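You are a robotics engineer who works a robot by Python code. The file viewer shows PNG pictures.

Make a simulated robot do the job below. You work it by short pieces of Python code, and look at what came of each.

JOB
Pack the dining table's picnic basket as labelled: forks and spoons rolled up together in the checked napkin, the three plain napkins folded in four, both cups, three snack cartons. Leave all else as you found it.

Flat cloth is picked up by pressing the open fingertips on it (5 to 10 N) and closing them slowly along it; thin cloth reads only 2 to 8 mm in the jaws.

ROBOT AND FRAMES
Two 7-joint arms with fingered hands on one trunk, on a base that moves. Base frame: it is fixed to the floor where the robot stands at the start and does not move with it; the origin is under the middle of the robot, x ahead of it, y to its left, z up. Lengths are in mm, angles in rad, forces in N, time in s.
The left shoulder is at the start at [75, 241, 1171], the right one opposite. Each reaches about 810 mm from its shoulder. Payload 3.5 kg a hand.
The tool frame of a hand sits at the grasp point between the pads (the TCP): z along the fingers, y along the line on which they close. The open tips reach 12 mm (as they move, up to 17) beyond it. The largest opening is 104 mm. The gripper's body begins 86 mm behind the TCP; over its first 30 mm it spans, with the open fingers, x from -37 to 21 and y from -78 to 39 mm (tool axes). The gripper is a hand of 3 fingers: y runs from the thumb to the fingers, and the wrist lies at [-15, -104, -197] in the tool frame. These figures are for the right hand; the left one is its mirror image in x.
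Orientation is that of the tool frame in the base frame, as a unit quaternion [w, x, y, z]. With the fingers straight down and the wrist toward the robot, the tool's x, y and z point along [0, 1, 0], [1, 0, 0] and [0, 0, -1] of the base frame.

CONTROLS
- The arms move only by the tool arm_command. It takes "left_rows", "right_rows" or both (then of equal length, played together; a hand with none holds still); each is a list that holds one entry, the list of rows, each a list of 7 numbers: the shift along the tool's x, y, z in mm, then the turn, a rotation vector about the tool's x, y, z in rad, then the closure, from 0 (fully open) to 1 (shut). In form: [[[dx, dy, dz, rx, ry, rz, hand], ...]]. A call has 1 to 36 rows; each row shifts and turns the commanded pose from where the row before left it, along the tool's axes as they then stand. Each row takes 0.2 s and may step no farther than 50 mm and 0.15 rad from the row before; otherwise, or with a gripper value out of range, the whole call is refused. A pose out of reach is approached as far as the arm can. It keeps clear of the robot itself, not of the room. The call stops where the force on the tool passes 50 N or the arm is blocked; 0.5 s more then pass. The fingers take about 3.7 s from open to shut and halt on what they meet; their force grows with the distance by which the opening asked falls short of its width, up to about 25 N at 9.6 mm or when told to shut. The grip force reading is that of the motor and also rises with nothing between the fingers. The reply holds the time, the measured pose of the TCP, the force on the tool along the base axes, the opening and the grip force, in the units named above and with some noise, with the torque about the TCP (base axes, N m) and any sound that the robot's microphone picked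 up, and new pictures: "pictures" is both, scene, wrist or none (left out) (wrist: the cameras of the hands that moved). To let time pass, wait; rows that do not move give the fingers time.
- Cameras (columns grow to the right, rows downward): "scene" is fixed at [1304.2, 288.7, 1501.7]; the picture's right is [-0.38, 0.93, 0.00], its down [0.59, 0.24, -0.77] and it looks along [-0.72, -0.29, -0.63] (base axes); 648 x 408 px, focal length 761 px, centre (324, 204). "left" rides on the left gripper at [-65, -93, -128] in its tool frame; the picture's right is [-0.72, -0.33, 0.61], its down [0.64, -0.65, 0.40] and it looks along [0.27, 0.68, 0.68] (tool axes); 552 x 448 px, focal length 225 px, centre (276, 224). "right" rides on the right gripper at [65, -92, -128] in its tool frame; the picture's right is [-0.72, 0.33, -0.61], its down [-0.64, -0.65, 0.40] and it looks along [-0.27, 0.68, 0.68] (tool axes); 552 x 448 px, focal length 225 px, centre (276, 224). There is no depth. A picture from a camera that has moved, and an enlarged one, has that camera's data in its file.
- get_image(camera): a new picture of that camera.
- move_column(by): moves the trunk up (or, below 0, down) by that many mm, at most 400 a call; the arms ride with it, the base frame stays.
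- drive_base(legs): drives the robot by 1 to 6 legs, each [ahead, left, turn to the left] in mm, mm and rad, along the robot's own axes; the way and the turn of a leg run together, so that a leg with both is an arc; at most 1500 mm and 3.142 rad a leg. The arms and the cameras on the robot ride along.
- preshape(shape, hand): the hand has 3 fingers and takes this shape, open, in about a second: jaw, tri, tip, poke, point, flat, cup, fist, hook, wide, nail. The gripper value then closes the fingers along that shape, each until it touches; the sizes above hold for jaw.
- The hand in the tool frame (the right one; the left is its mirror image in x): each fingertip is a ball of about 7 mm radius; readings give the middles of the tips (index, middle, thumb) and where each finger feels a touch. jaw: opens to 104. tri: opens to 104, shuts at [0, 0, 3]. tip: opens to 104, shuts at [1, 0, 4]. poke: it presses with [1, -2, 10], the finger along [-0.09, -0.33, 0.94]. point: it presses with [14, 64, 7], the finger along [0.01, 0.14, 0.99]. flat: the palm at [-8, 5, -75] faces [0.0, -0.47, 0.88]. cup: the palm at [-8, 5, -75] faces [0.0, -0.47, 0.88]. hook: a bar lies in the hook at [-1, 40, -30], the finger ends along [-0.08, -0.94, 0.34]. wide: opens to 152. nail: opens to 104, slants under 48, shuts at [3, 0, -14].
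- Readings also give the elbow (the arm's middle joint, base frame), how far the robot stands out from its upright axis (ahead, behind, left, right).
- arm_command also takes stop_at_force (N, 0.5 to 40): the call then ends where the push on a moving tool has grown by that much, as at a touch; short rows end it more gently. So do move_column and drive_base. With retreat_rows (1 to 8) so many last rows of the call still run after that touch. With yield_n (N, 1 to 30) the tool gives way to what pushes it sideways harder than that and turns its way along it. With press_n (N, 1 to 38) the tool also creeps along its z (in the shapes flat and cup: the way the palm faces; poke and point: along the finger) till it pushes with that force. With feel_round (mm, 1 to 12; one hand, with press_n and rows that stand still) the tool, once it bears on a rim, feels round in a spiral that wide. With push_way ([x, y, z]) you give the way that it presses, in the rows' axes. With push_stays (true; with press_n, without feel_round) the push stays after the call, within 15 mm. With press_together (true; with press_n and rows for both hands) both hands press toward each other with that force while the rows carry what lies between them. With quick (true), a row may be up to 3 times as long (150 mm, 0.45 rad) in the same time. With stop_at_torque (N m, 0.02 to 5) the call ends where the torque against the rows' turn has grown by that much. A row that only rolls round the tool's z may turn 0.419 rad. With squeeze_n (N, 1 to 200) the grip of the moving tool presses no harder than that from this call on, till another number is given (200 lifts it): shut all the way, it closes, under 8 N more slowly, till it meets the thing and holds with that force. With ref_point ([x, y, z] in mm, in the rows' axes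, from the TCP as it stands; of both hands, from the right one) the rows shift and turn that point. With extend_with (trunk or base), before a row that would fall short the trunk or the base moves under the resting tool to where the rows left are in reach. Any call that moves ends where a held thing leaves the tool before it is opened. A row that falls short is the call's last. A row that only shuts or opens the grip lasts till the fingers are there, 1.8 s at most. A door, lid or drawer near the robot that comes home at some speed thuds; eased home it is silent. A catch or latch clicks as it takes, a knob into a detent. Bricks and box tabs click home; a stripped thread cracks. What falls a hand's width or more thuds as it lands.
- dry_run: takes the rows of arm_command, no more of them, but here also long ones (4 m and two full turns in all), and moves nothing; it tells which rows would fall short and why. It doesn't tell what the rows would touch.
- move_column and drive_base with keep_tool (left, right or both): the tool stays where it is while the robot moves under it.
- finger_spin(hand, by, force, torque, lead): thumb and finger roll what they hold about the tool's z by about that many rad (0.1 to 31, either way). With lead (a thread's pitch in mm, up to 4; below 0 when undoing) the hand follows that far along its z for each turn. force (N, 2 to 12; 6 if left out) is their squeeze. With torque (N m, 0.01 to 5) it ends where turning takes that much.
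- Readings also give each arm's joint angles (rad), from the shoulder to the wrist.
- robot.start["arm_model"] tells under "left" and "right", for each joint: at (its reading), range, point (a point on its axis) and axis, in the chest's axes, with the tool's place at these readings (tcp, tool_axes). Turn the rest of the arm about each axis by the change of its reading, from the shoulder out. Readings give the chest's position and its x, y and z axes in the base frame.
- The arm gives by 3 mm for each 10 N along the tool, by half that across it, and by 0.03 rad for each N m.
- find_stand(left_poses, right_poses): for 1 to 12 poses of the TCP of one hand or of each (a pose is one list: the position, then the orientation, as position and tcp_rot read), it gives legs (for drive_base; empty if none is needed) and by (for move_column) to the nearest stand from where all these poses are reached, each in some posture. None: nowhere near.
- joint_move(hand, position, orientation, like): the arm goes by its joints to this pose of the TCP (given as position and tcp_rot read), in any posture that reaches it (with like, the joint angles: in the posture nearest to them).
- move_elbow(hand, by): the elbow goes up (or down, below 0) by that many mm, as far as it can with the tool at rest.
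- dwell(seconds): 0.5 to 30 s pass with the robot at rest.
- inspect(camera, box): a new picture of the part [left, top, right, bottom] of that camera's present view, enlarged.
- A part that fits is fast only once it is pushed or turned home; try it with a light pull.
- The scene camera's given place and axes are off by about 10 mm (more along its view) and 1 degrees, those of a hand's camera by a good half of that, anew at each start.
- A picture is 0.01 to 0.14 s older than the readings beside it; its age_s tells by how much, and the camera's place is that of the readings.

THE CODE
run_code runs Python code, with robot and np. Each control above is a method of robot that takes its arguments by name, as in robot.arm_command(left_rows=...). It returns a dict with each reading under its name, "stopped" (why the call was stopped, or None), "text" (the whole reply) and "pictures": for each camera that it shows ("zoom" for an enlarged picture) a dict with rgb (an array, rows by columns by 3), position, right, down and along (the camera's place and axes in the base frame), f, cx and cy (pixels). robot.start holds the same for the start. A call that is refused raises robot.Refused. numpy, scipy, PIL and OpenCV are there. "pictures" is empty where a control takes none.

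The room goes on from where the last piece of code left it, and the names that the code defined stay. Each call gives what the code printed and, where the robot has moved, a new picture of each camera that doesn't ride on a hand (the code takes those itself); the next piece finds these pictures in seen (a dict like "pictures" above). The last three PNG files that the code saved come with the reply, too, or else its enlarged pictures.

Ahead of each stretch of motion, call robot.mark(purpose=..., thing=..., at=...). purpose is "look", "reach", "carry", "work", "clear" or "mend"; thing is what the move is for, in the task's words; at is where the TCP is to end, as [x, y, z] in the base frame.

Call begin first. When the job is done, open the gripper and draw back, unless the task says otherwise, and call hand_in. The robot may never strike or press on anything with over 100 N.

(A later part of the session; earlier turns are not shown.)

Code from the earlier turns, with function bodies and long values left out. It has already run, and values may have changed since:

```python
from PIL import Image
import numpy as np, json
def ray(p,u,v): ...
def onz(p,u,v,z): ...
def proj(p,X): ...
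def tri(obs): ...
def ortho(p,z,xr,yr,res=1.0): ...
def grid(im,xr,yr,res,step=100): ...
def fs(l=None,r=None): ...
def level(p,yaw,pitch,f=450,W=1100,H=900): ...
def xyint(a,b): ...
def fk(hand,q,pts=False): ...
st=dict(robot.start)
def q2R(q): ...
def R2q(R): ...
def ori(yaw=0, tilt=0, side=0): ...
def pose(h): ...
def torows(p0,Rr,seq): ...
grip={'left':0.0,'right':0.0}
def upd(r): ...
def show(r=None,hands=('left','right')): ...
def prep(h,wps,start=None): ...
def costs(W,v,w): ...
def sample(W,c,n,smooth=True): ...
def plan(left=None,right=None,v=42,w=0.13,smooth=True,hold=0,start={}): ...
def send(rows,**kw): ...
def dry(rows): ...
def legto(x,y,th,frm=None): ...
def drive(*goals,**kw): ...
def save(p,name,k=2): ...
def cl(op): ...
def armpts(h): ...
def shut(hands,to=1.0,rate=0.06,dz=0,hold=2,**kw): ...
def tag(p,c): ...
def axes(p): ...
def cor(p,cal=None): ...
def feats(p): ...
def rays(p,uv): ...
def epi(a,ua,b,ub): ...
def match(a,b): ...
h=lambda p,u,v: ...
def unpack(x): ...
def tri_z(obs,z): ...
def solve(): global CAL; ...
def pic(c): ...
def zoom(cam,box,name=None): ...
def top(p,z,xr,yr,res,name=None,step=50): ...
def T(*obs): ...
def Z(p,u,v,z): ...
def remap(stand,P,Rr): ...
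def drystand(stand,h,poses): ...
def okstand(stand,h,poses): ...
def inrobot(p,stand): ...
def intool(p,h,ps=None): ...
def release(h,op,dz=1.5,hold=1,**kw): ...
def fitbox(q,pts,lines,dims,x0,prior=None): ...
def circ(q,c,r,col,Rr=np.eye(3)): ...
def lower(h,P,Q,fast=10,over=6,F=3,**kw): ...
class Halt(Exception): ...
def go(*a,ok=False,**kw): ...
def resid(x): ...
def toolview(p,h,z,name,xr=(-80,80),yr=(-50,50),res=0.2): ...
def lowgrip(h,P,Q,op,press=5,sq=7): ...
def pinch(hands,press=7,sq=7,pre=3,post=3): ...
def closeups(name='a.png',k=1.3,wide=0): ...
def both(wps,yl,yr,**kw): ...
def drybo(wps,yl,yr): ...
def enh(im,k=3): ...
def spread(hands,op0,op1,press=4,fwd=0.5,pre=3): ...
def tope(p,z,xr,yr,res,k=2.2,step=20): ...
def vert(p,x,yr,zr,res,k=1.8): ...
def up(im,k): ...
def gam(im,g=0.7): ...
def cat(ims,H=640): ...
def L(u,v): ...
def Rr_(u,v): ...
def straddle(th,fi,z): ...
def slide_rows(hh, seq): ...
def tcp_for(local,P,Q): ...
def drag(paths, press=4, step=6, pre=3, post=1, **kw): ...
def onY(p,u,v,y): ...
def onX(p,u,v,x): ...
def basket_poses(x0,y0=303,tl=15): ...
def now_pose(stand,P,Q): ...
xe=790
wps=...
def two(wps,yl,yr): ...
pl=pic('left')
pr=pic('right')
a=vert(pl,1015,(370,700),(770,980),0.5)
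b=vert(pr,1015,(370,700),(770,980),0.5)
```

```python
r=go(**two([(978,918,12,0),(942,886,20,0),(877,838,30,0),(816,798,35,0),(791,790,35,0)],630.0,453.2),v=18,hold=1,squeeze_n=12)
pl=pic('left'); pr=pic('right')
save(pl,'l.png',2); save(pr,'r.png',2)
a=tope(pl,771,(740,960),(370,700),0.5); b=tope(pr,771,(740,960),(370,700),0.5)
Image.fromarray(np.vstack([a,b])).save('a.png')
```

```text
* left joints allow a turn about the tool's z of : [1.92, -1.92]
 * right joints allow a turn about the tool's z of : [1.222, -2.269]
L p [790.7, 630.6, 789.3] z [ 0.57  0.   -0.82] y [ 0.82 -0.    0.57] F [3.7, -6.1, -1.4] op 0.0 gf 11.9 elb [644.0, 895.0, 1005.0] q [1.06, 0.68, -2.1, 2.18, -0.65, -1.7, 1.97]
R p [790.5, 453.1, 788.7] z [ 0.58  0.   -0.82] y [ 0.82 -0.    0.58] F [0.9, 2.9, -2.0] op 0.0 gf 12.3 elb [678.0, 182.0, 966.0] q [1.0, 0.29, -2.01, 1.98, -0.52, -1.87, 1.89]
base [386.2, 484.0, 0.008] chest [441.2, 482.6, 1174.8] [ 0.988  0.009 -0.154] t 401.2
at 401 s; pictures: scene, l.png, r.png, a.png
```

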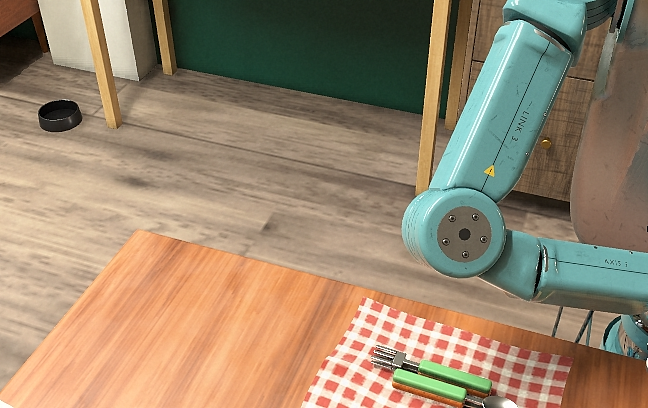

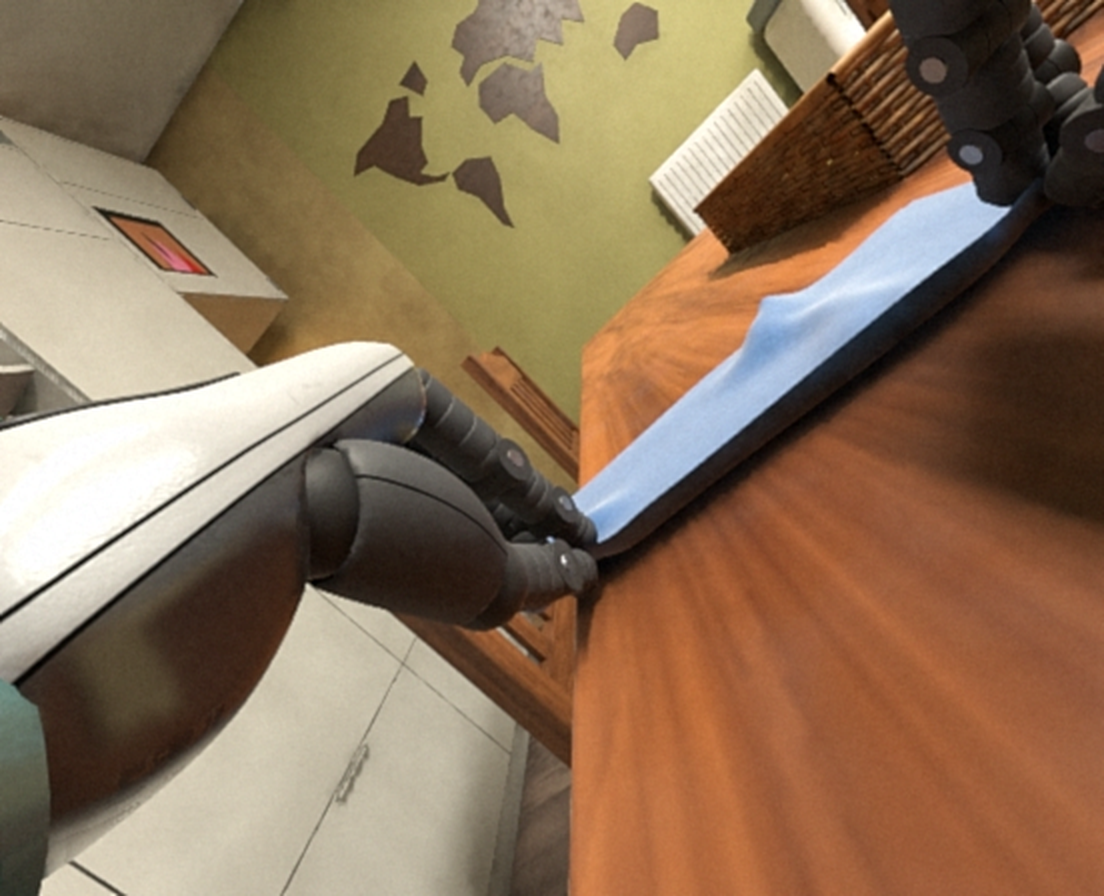

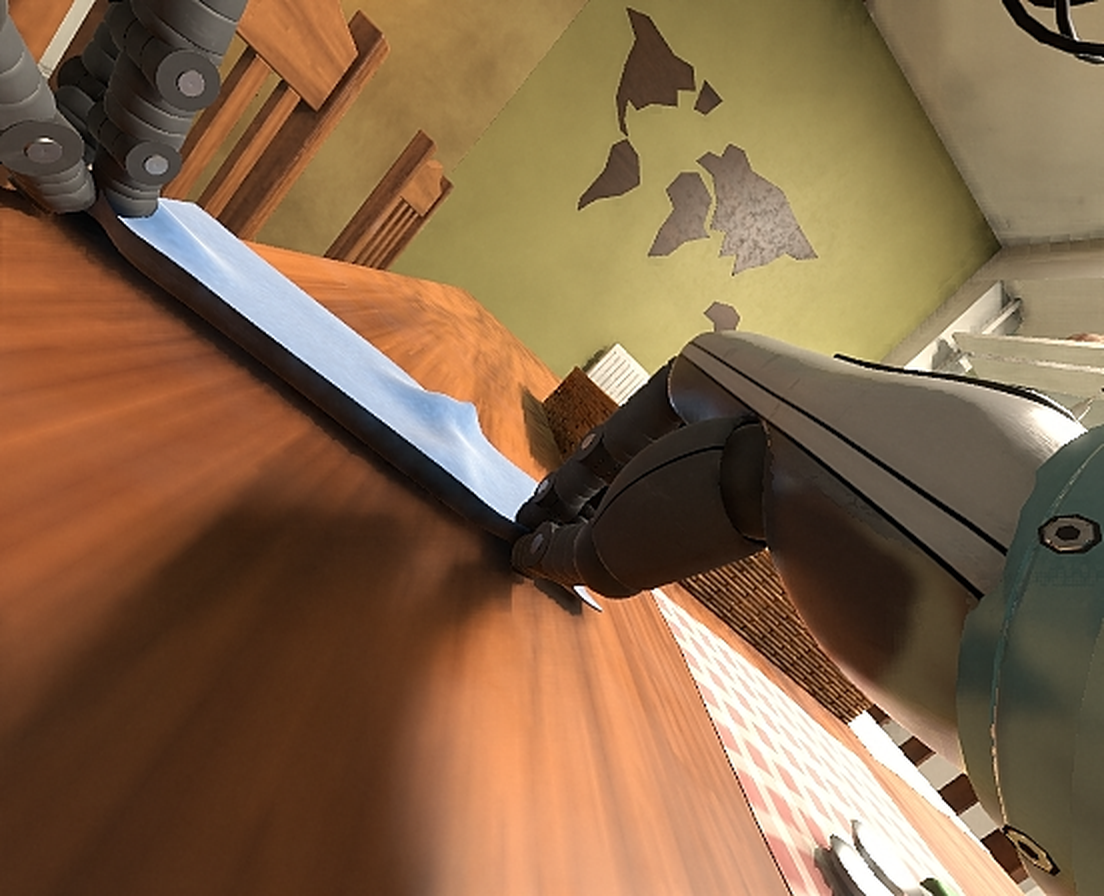

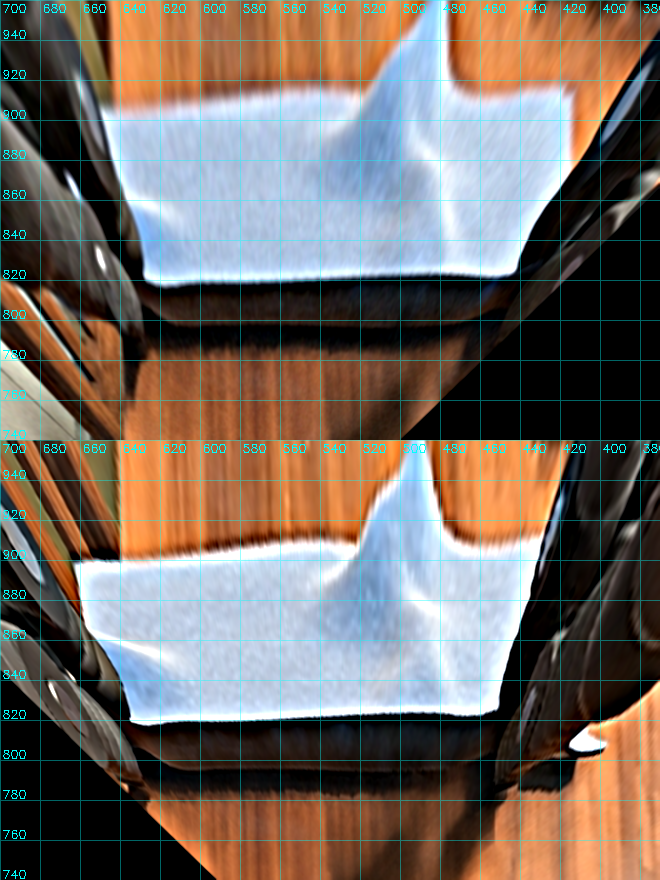

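```python
robot.mark(purpose='clear',thing='blue napkin',at=[790,540,860])
rows={}
for hh in ('left','right'):
    d=pose(hh)[1].T@np.array([0,0,3.5]); rows[hh]=[[*map(float,d),0,0,0,cl(24)],[0,0,0,0,0,0,cl(24)]]
r=send(rows);show(r,('left','right'))
robot.mark(purpose='reach',thing='blue napkin',at=[850,655,774])
Lw=[([777,631,812],ori(0,32)),([800,650,870],ori(-15,18),cl(30)),([845,700,880],ori(-65,20),cl(36))]
Rw=[([777,453,812],ori(0,32)),([800,440,870],ori(15,12)),([820,380,905],ori(60,0))]
r=go(left=Lw,right=Rw,v=30,hold=1)
pl=pic('left'); pr=pic('right')
save(pl,'l.png',2); save(pr,'r.png',2)
a=tope(pl,772,(740,960),(370,700),0.5); b=tope(pr,772,(740,960),(370,700),0.5)
Image.fromarray(np.vstack([a,b])).save('a.png')
```

```text
* right_touch : [None, None, [3.3, -21.9, 12.7]]
 * left joints allow a turn about the tool's z of : [1.92, -1.92]
 * right joints allow a turn about the tool's z of : [1.222, -2.269]
L p [790.9, 630.9, 792.9] z [ 0.57  0.   -0.82] y [ 0.82 -0.    0.57] F [2.9, -4.0, -1.3] op 22.8 gf 0.0 elb [644.0, 897.0, 1007.0] q [1.06, 0.68, -2.1, 2.19, -0.65, -1.71, 1.96]
R p [791.1, 452.3, 792.3] z [ 0.58  0.   -0.82] y [ 0.82 -0.    0.58] F [-0.1, 0.0, -1.8] op 22.1 gf 0.1 elb [674.0, 179.0, 964.0] q [0.98, 0.3, -1.98, 1.99, -0.54, -1.86, 1.86]
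base [386.2, 484.0, 0.008] chest [441.0, 482.5, 1175.3] [ 0.988  0.009 -0.153] t 402.1
 * left joints allow a turn about the tool's z of : [4.887, -2.967]
 * right joints allow a turn about the tool's z of : [2.443, -3.316]
L p [844.9, 700.2, 879.8] z [ 0.15 -0.32 -0.94] y [ 0.4  -0.85  0.35] F [0.9, -2.8, 1.0] op 36.4 gf 0.1 elb [609.0, 985.0, 1202.0] q [2.07, 1.09, -2.53, 1.9, 0.12, 0.33, 1.17]
R p [819.3, 380.3, 904.9] z [-0. -0. -1.] y [ 0.5   0.86 -0.  ] F [0.6, -0.5, -0.5] op 23.8 gf 0.1 elb [672.0, 26.1, 1133.0] q [1.55, 0.9, -1.61, 2.15, 1.19, -0.86, 0.31]
base [386.2, 484.0, 0.008] chest [441.2, 482.5, 1174.8] [ 0.988  0.009 -0.154] t 406.1
at 406 s; pictures: scene, l.png, r.png, a.png
```

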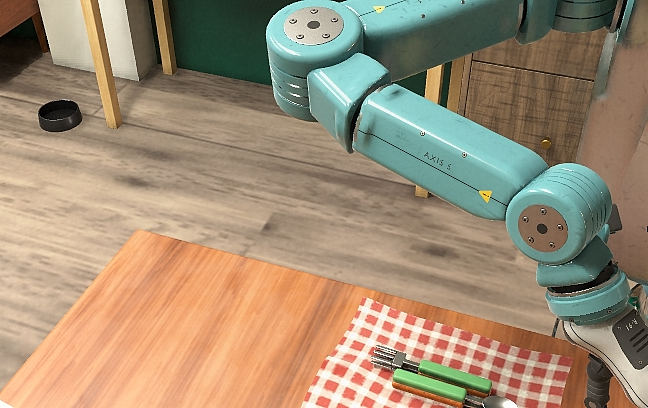

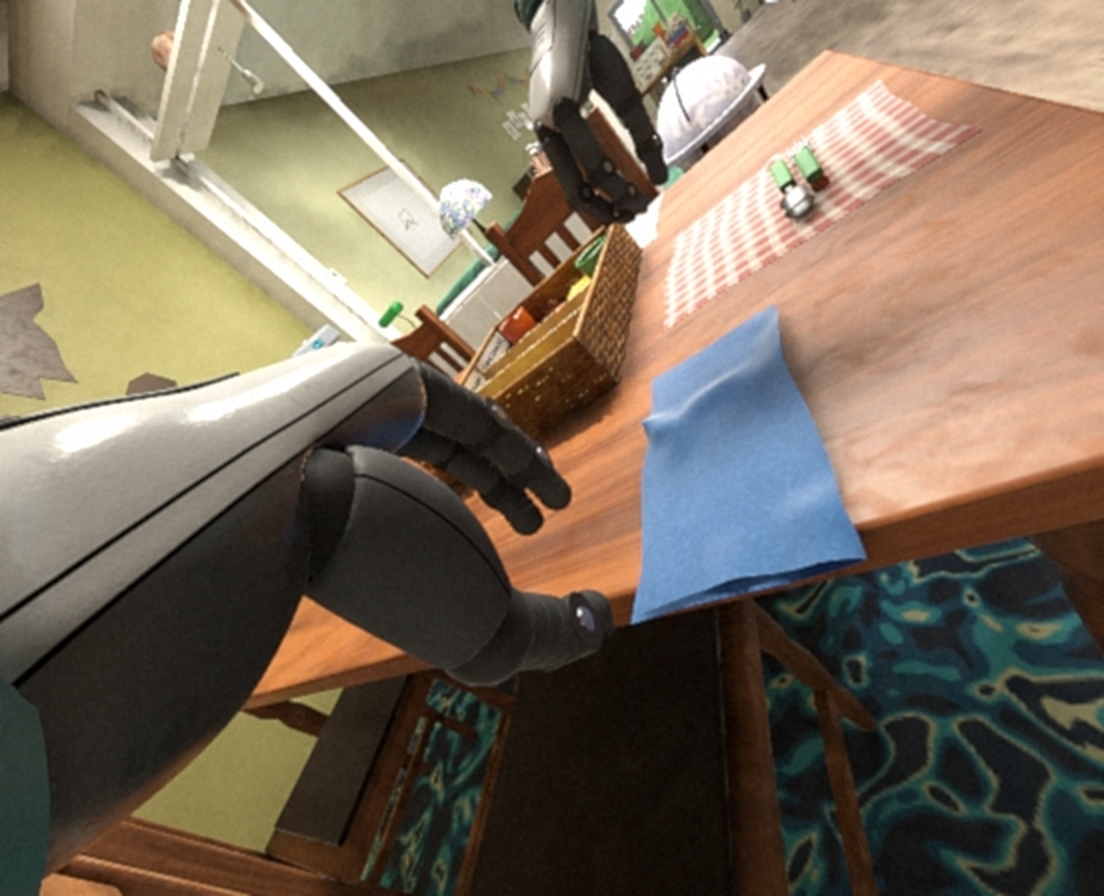

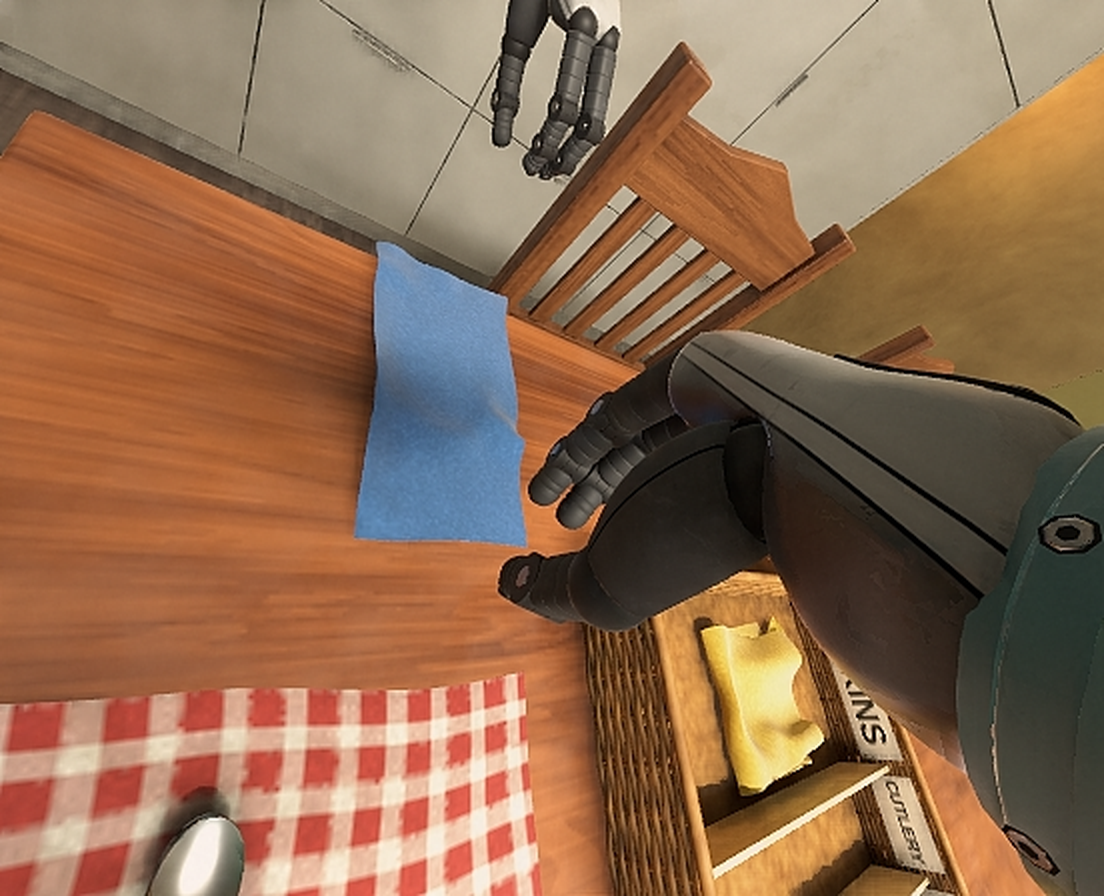

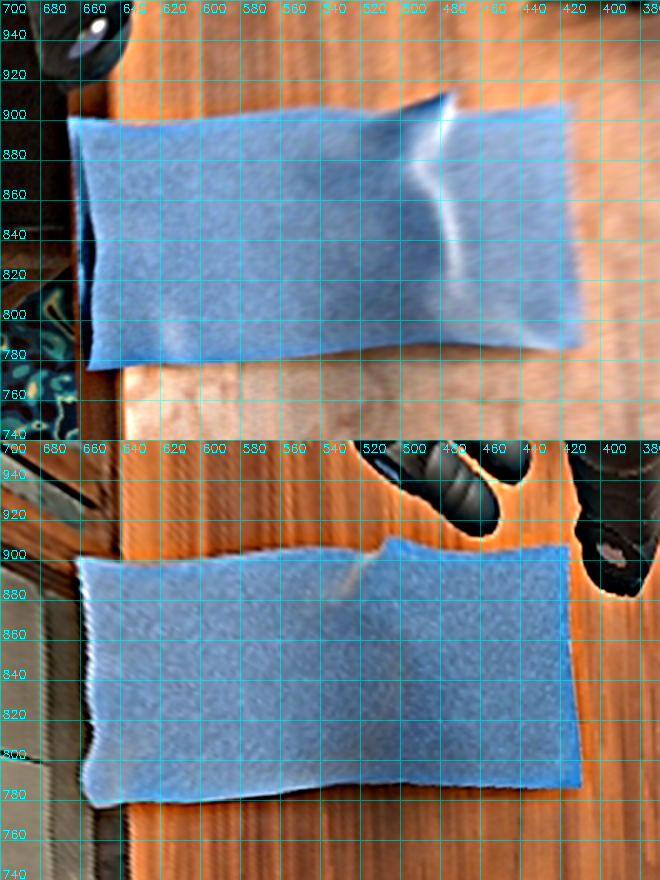

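```python
Qg=ori(-89,59)
r=go(left=[([841,700,830],ori(-86,43),cl(36)),([839,676,786],Qg,cl(32)),([839,660,777],Qg,cl(28)),([839,652,775.5],Qg,cl(24))],v=16,hold=1)
zl=zoom('left',[240,205,380,320]);zr=zoom('right',[170,80,290,180])
Image.fromarray(up(gam(zl['rgb'],0.7),1.6)).save('l.png');save(zr,'r.png',1.6)
p,Rr=pose('left');print([(p+Rr@np.array(t)).round(1) for t in st['left_fingertips']])
```

```text
* left joints allow a turn about the tool's z of : [0.175, -1.571]
L p [838.9, 651.9, 775.6] z [ 0.01 -0.86 -0.52] y [ 0.01 -0.52  0.86] F [-2.5, -5.3, 3.6] op 24.1 gf 0.1 elb [665.0, 859.0, 997.0] q [1.06, 0.55, -1.94, 0.62, 0.38, 1.6, 0.7]
base [386.2, 484.0, 0.008] chest [441.1, 482.5, 1175.2] [ 0.988  0.009 -0.153] t 409.1
[array([833.1, 638.8, 790.2]), array([849.7, 638.9, 790.5]), array([839.1, 659.4, 757.3])]
at 409 s; pictures: scene, l.png, r.png
```

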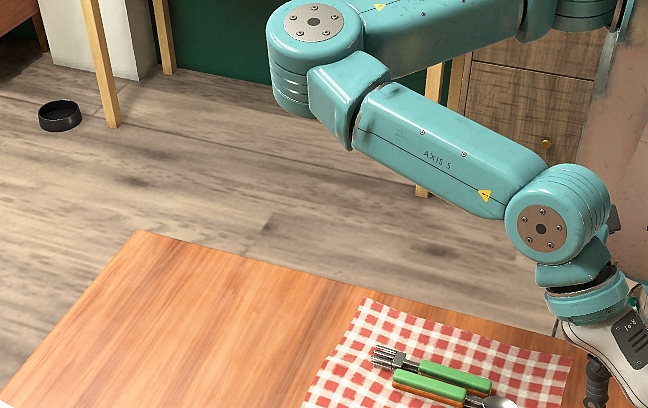

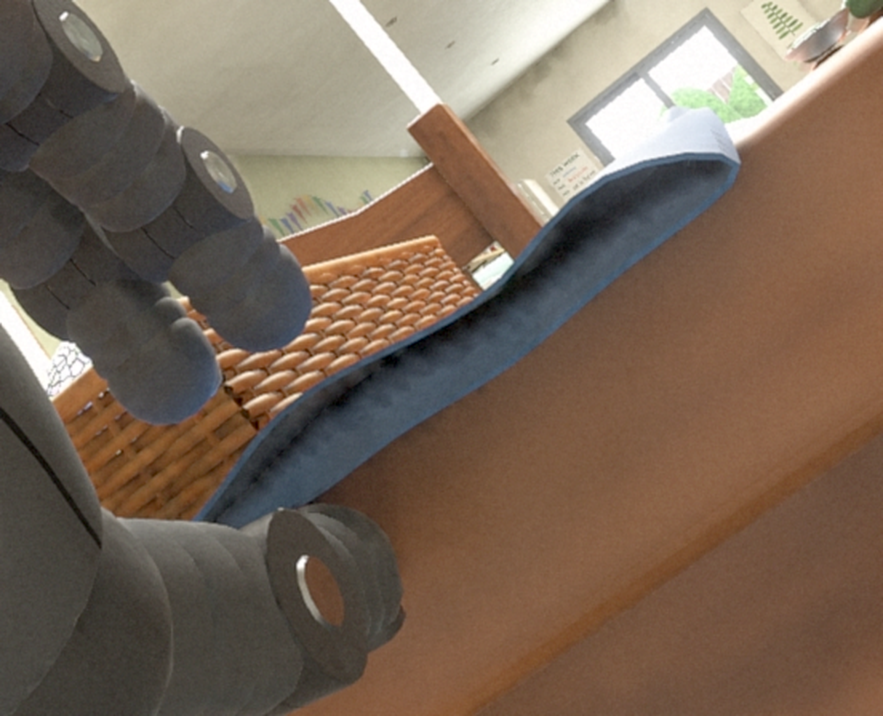

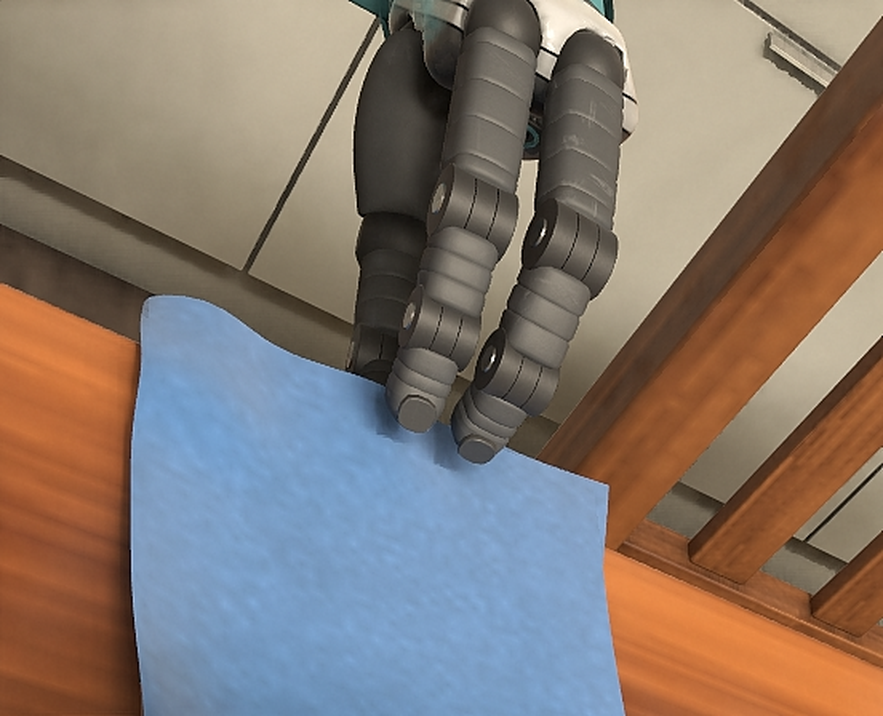

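```python
robot.mark(purpose='work',thing='blue napkin',at=[842,560,794])
p,Rr=pose('left');d=Rr.T@np.array([0,-1.5,1.])
r=send({'left':[[*map(float,d),0,0,0,grip['left']],[0,0,0,0,0,0,1.0],[0,0,0,0,0,0,1.0]]},squeeze_n=12);show(r,['left']);print(st['left_fingertips'])
r=go(left=[([839,675,805],ori(-89,52)),([839,714,858],ori(-89,36)),([839,731,873],ori(-89,33))],v=14,hold=1,squeeze_n=12)
pl=pic('left'); pr=pic('right')
save(pl,'l.png',2); zr=zoom('right',[150,20,330,240]);save(zr,'r.png',1.6)
b=tope(pr,772,(740,960),(400,730),0.5,k=2.0)
Image.fromarray(b).save('a.png')
```

```text
* left_mean force : [-2.46, -4.76, 7.38]
 * right_mean force : [-0.04, 0.05, -0.36]
 * left joints allow a turn about the tool's z of : [0.175, -1.571]
L p [839.5, 650.8, 778.4] z [ 0.01 -0.86 -0.51] y [ 0.01 -0.51  0.86] F [-1.4, -5.2, 7.3] op 0.0 gf 5.8 elb [665.0, 861.0, 999.0] q [1.07, 0.55, -1.94, 0.65, 0.38, 1.59, 0.7]
base [386.2, 484.0, 0.008] chest [441.0, 482.4, 1175.2] [ 0.988  0.009 -0.153] t 411.4
[[-7.4, 4.1, 4.4], [10.8, 3.9, 4.4], [0.5, -10.0, 4.5]]
 * left joints allow a turn about the tool's z of : [6.283, -4.712]
L p [838.3, 730.6, 872.1] z [ 0.01 -0.55 -0.84] y [ 0.02 -0.84  0.55] F [-0.9, -3.3, 1.7] op 0.0 gf 12.3 elb [627.0, 974.0, 1142.0] q [1.64, 1.05, -2.13, 1.4, -0.02, 1.09, 1.03]
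base [386.2, 484.0, 0.008] chest [441.1, 482.5, 1175.0] [ 0.988  0.009 -0.154] t 414.0
at 414 s; pictures: scene, l.png, r.png, a.png
```

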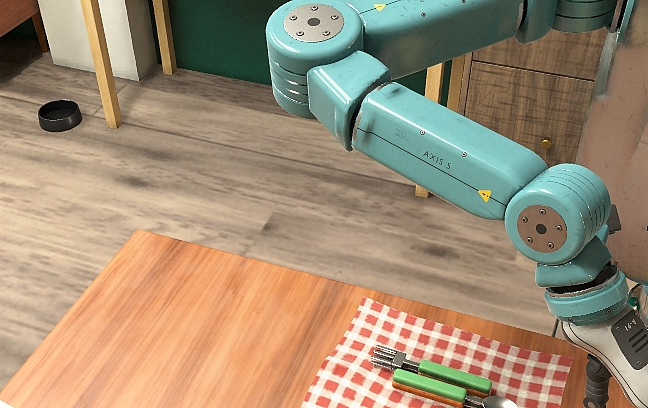

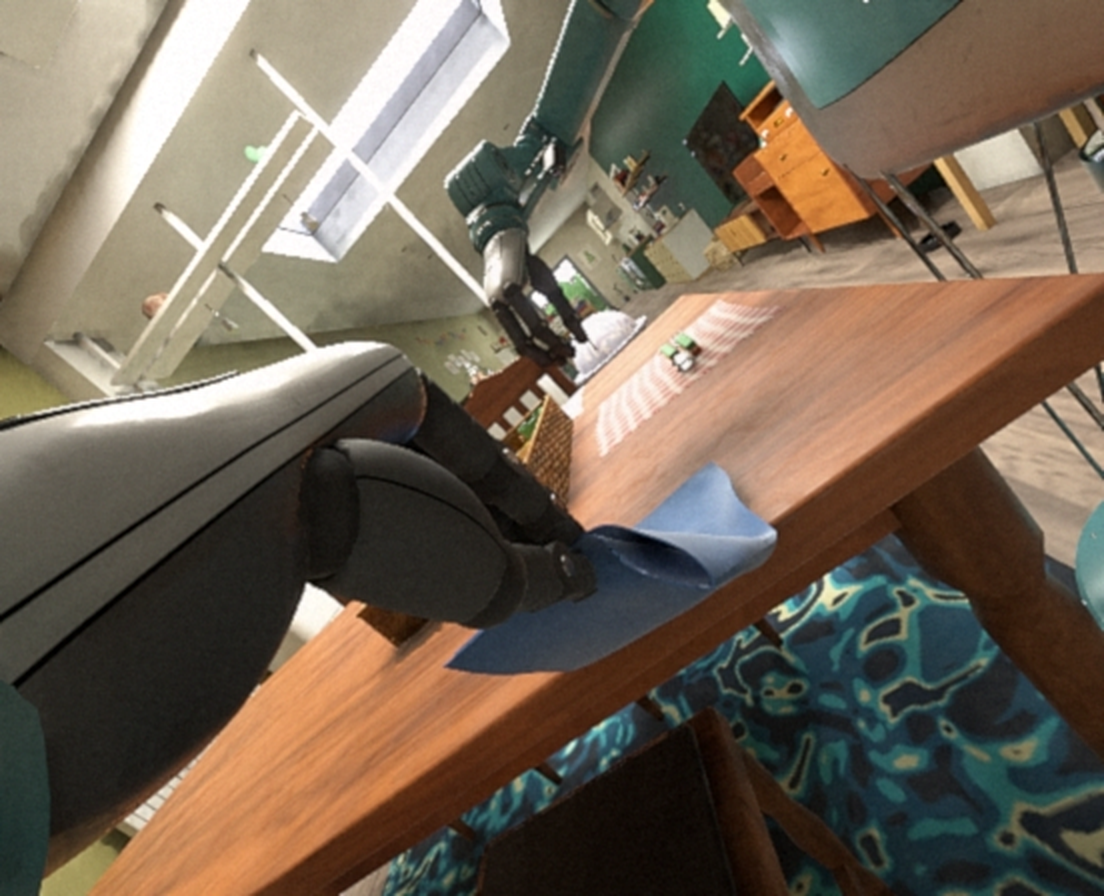

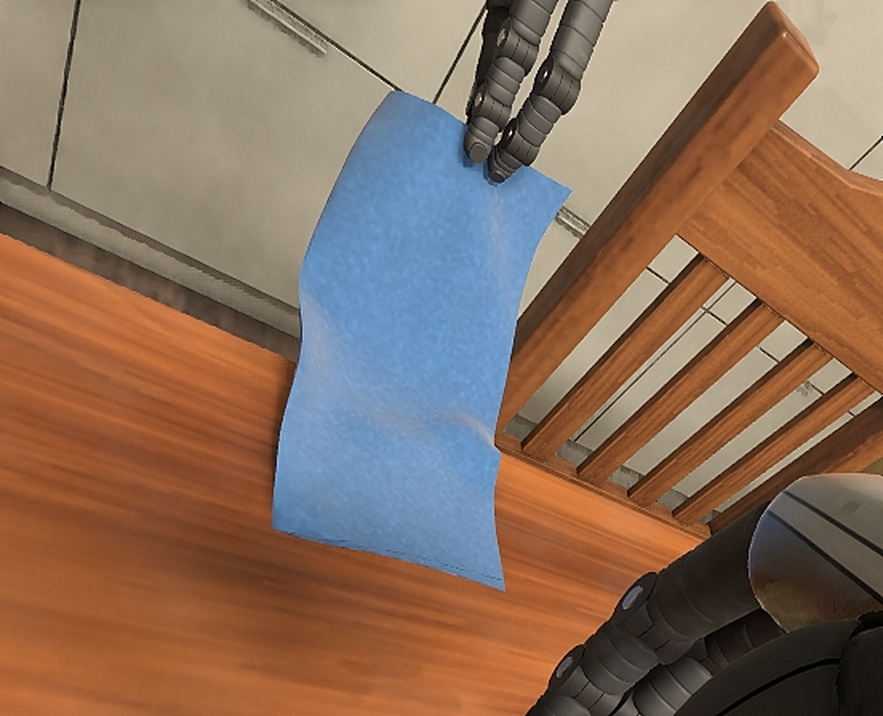

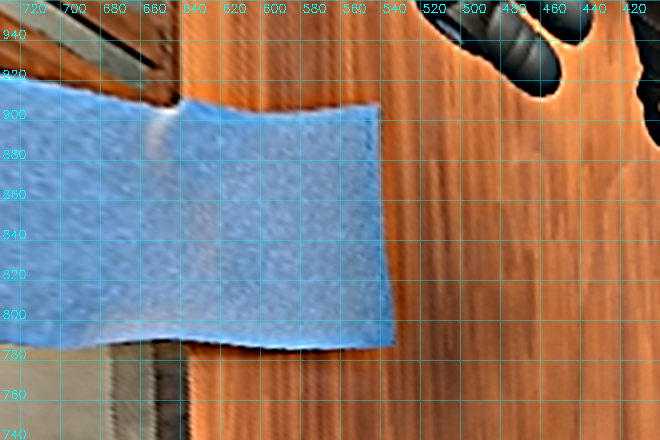

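```python
W=[(839,735,877,33),(840,708,897,25),(842,666,903,10),(844,624,886,-10),(846,592,856,-24),(847,572,826,-30),(847,562,803,-34),(847,560,794,-35)]
Lw=[([x,y,z],ori(-89,t)) for x,y,z,t in W]
t=dry(plan(left=Lw,v=15));print(t[:300])
r=go(left=Lw,v=15,hold=1,squeeze_n=12)
pl=pic('left'); pr=pic('right')
save(pl,'l.png',2); zr=zoom('right',[150,70,320,240]);save(zr,'r.png',1.6)
a=tope(pl,774,(740,960),(480,700),0.4,k=2.0)
Image.fromarray(a).save('a.png')
```

```text
every row is in reach
 * left joints allow a turn about the tool's z of : [1.047, 0.0]
L p [847.0, 560.0, 792.8] z [-0.01  0.58 -0.82] y [ 0.02 -0.82 -0.58] F [2.4, 0.2, -1.9] op 0.0 gf 12.2 elb [761.0, 739.0, 1174.0] q [1.79, 0.12, -2.22, 1.44, -1.39, 0.91, 2.83]
base [386.2, 484.0, 0.008] chest [441.0, 482.4, 1175.6] [ 0.988  0.009 -0.153] t 418.4
at 419 s; pictures: scene, l.png, r.png, a.png
```

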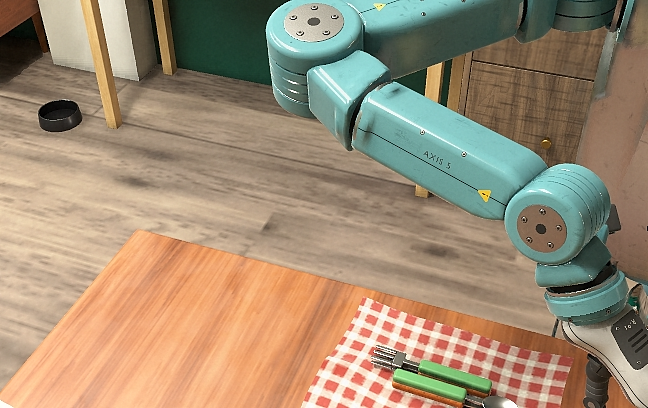

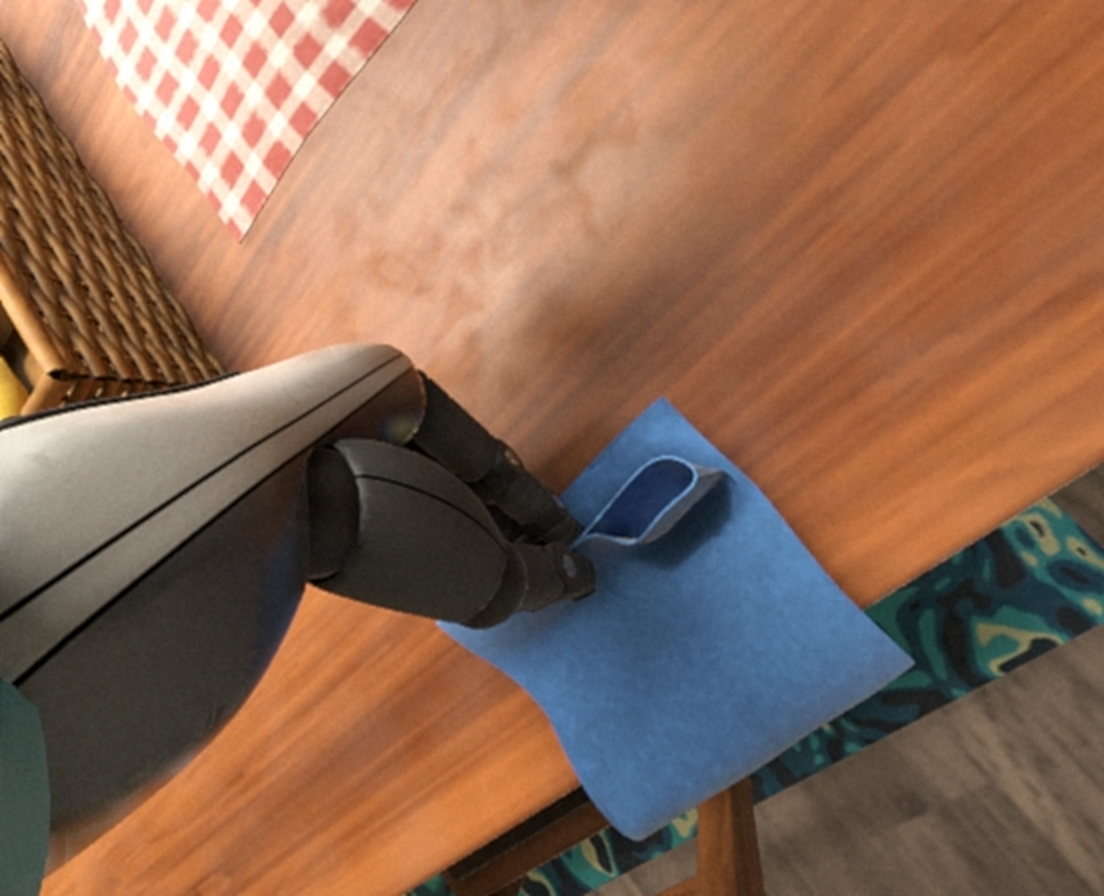

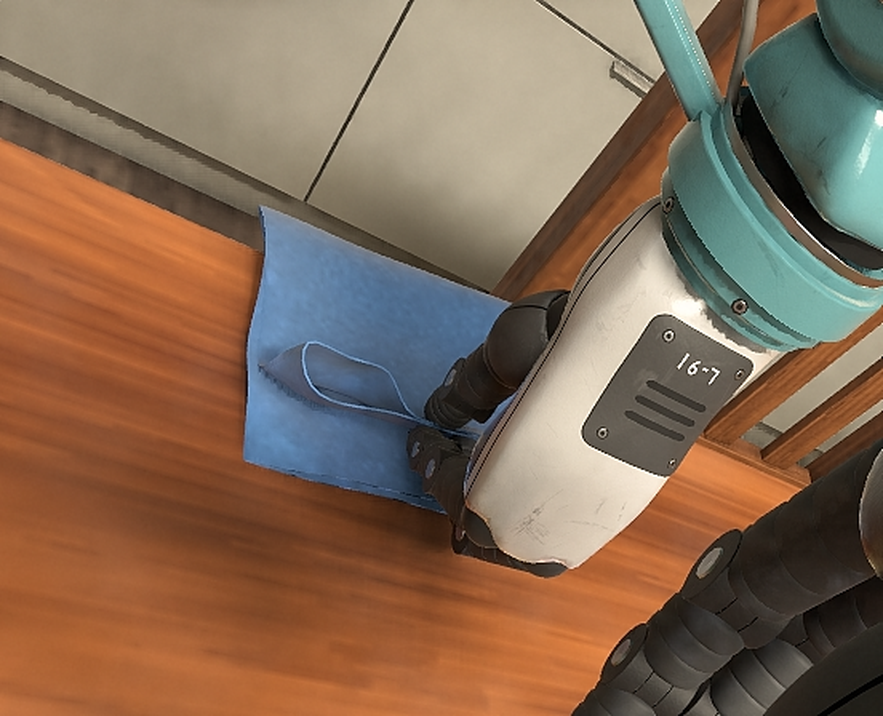

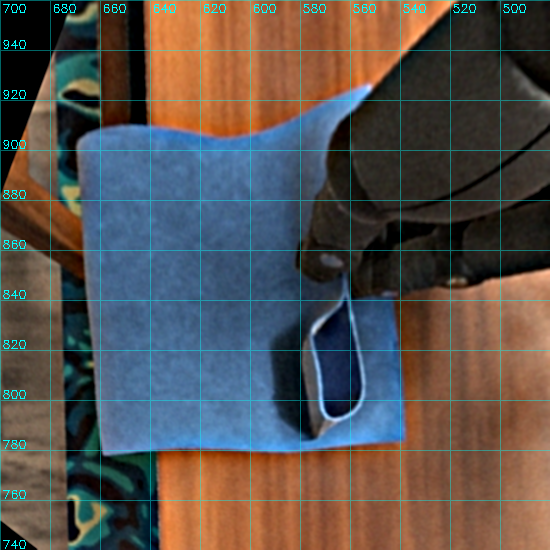

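```python
r=go(left=[([847,549,791],ori(-89,-37))],v=6,hold=1,squeeze_n=12)
pl=pic('left');a=tope(pl,774,(740,960),(480,700),0.4,k=2.0)
zr=zoom('right',[170,100,300,220]);save(zr,'r.png',1.6)
Image.fromarray(a).save('a.png');save(pl,'l.png',2)
```

```text
* left joints allow a turn about the tool's z of : [0.873, -0.175]
L p [847.1, 548.8, 791.4] z [-0.01  0.6  -0.8 ] y [ 0.01 -0.8  -0.6 ] F [2.8, 0.5, -2.1] op 0.0 gf 12.5 elb [761.0, 728.0, 1161.0] q [1.74, 0.08, -2.17, 1.39, -1.43, 0.99, 2.83]
base [386.2, 484.0, 0.008] chest [440.8, 482.5, 1175.8] [ 0.988  0.009 -0.153] t 423.6
at 424 s; pictures: scene, r.png, a.png, l.png
```

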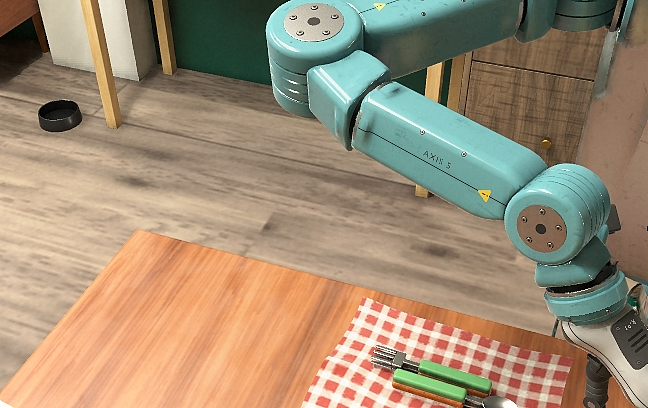

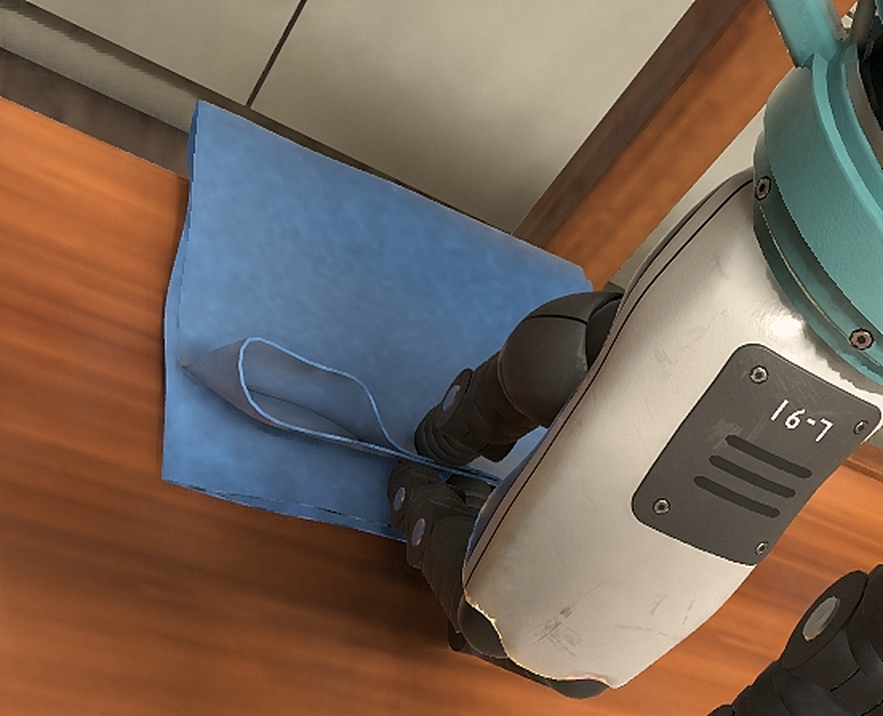

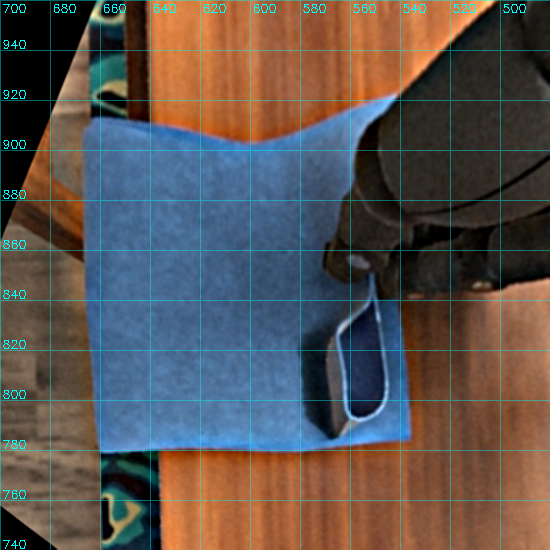

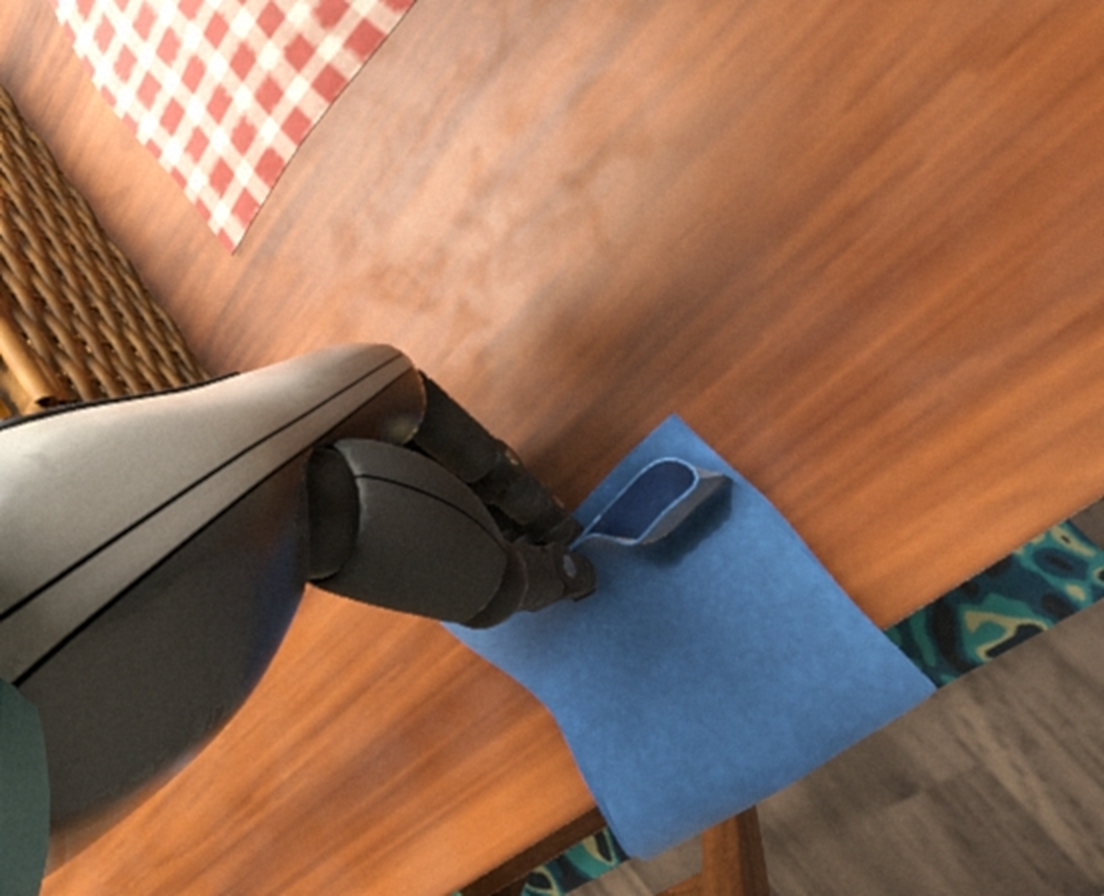

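```python
robot.mark(purpose='clear',thing='blue napkin',at=[847,525,830])
r=release('left',22,dz=6,hold=1)
pl=pic('left');a=tope(pl,774,(740,960),(480,700),0.4,k=2.0)
zr=zoom('right',[170,100,300,220]);save(zr,'r.png',1.6)
Image.fromarray(a).save('a.png');save(pl,'l.png',2)
p,Rr=pose('left');print([(p+Rr@np.array(t)).round(1) for t in st['left_fingertips']])
```

```text
* left joints allow a turn about the tool's z of : [0.873, 0.0]
L p [846.6, 549.5, 796.8] z [-0.01  0.6  -0.8 ] y [ 0.01 -0.8  -0.6 ] F [2.9, 0.4, -2.6] op 21.8 gf 0.1 elb [762.0, 733.0, 1161.0] q [1.74, 0.1, -2.14, 1.41, -1.45, 1.02, 2.84]
base [386.1, 484.0, 0.008] chest [441.5, 482.6, 1174.3] [ 0.988  0.009 -0.154] t 424.7
[array([840.8, 536.1, 781.7]), array([857.4, 537.4, 783.2]), array([846.2, 566.2, 805.7])]
at 425 s; pictures: scene, r.png, a.png, l.png
```

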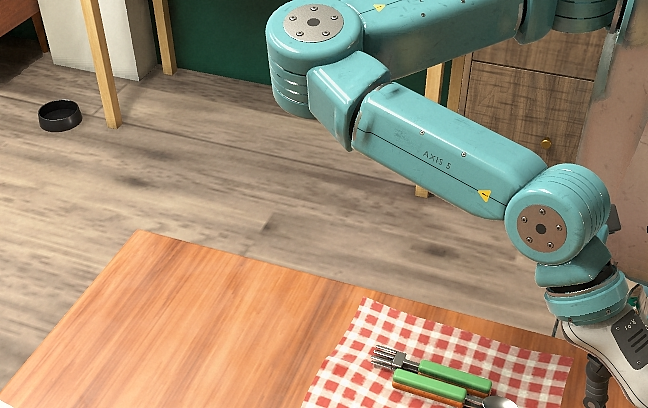

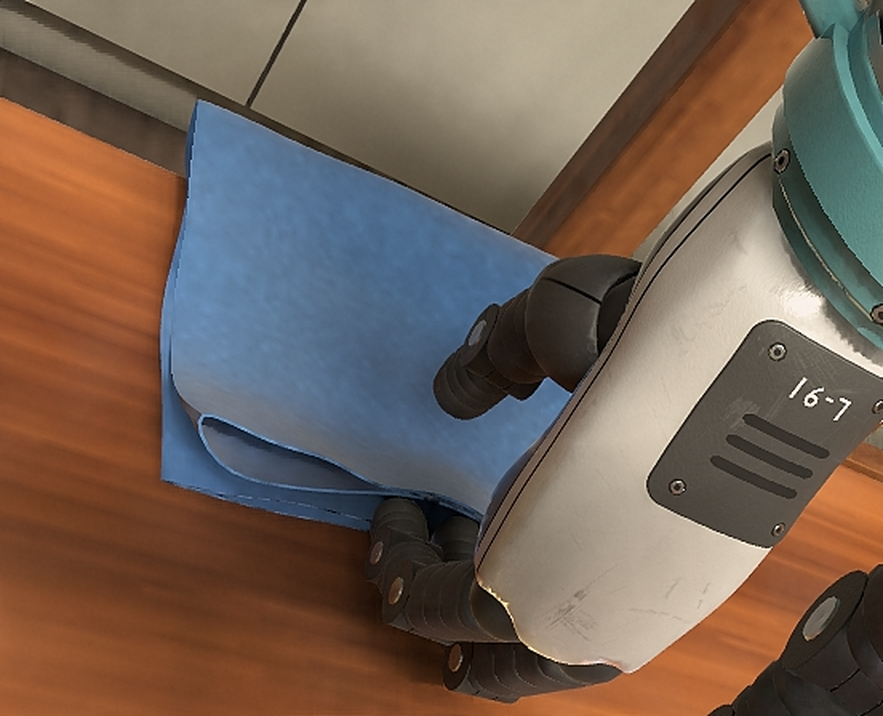

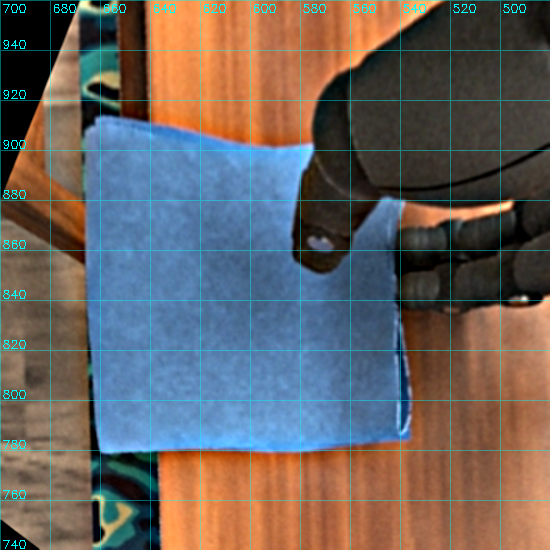

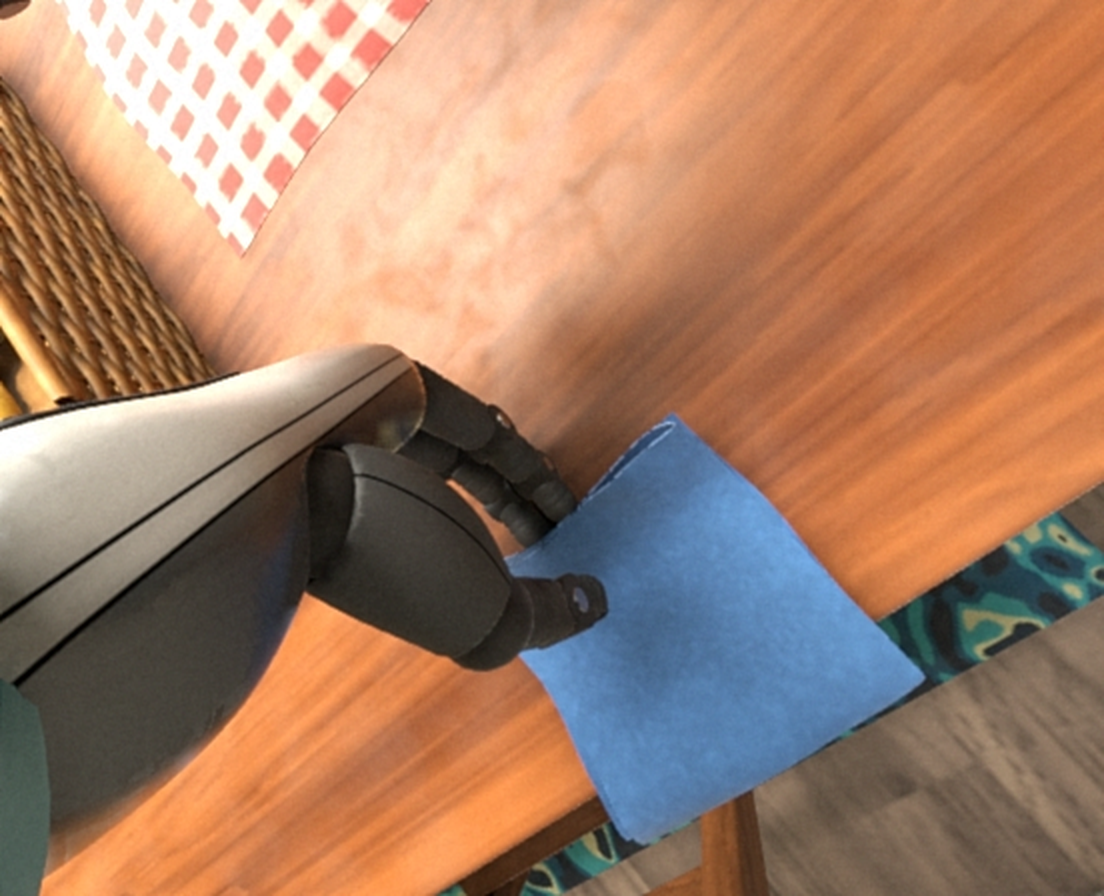

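```python
robot.mark(purpose='reach',thing='blue napkin',at=[846,653,777])
r=go(left=[([846,533,801],ori(-89,-36)),([846,535,840],ori(-89,-25),cl(26)),([846,610,875],ori(-89,5),cl(32)),([846,690,845],ori(-89,35),cl(38)),([846,692,805],ori(-89,54),cl(40)),([846,678,786],Qg,cl(38))],v=24,hold=1)
pl=pic('left'); pr=pic('right')
zl=zoom('left',[240,190,390,320]);zr=zoom('right',[170,90,300,210])
Image.fromarray(up(gam(zl['rgb'],0.7),1.7)).save('l.png');save(zr,'r.png',1.6)
b=tope(pr,774,(740,960),(480,700),0.4,k=2.0);Image.fromarray(b).save('a.png')
```

```text
* left joints allow a turn about the tool's z of : [0.175, -4.887]
L p [845.0, 677.5, 786.8] z [ 0.02 -0.86 -0.52] y [ 0.01 -0.52  0.86] F [-2.5, -4.7, 4.0] op 38.1 gf 0.1 elb [644.0, 867.0, 978.0] q [0.89, 0.58, -1.28, 0.58, -0.16, 1.64, 0.9]
base [386.1, 484.0, 0.008] chest [441.4, 482.6, 1174.3] [ 0.988  0.009 -0.154] t 428.6
at 429 s; pictures: scene, l.png, r.png, a.png
```

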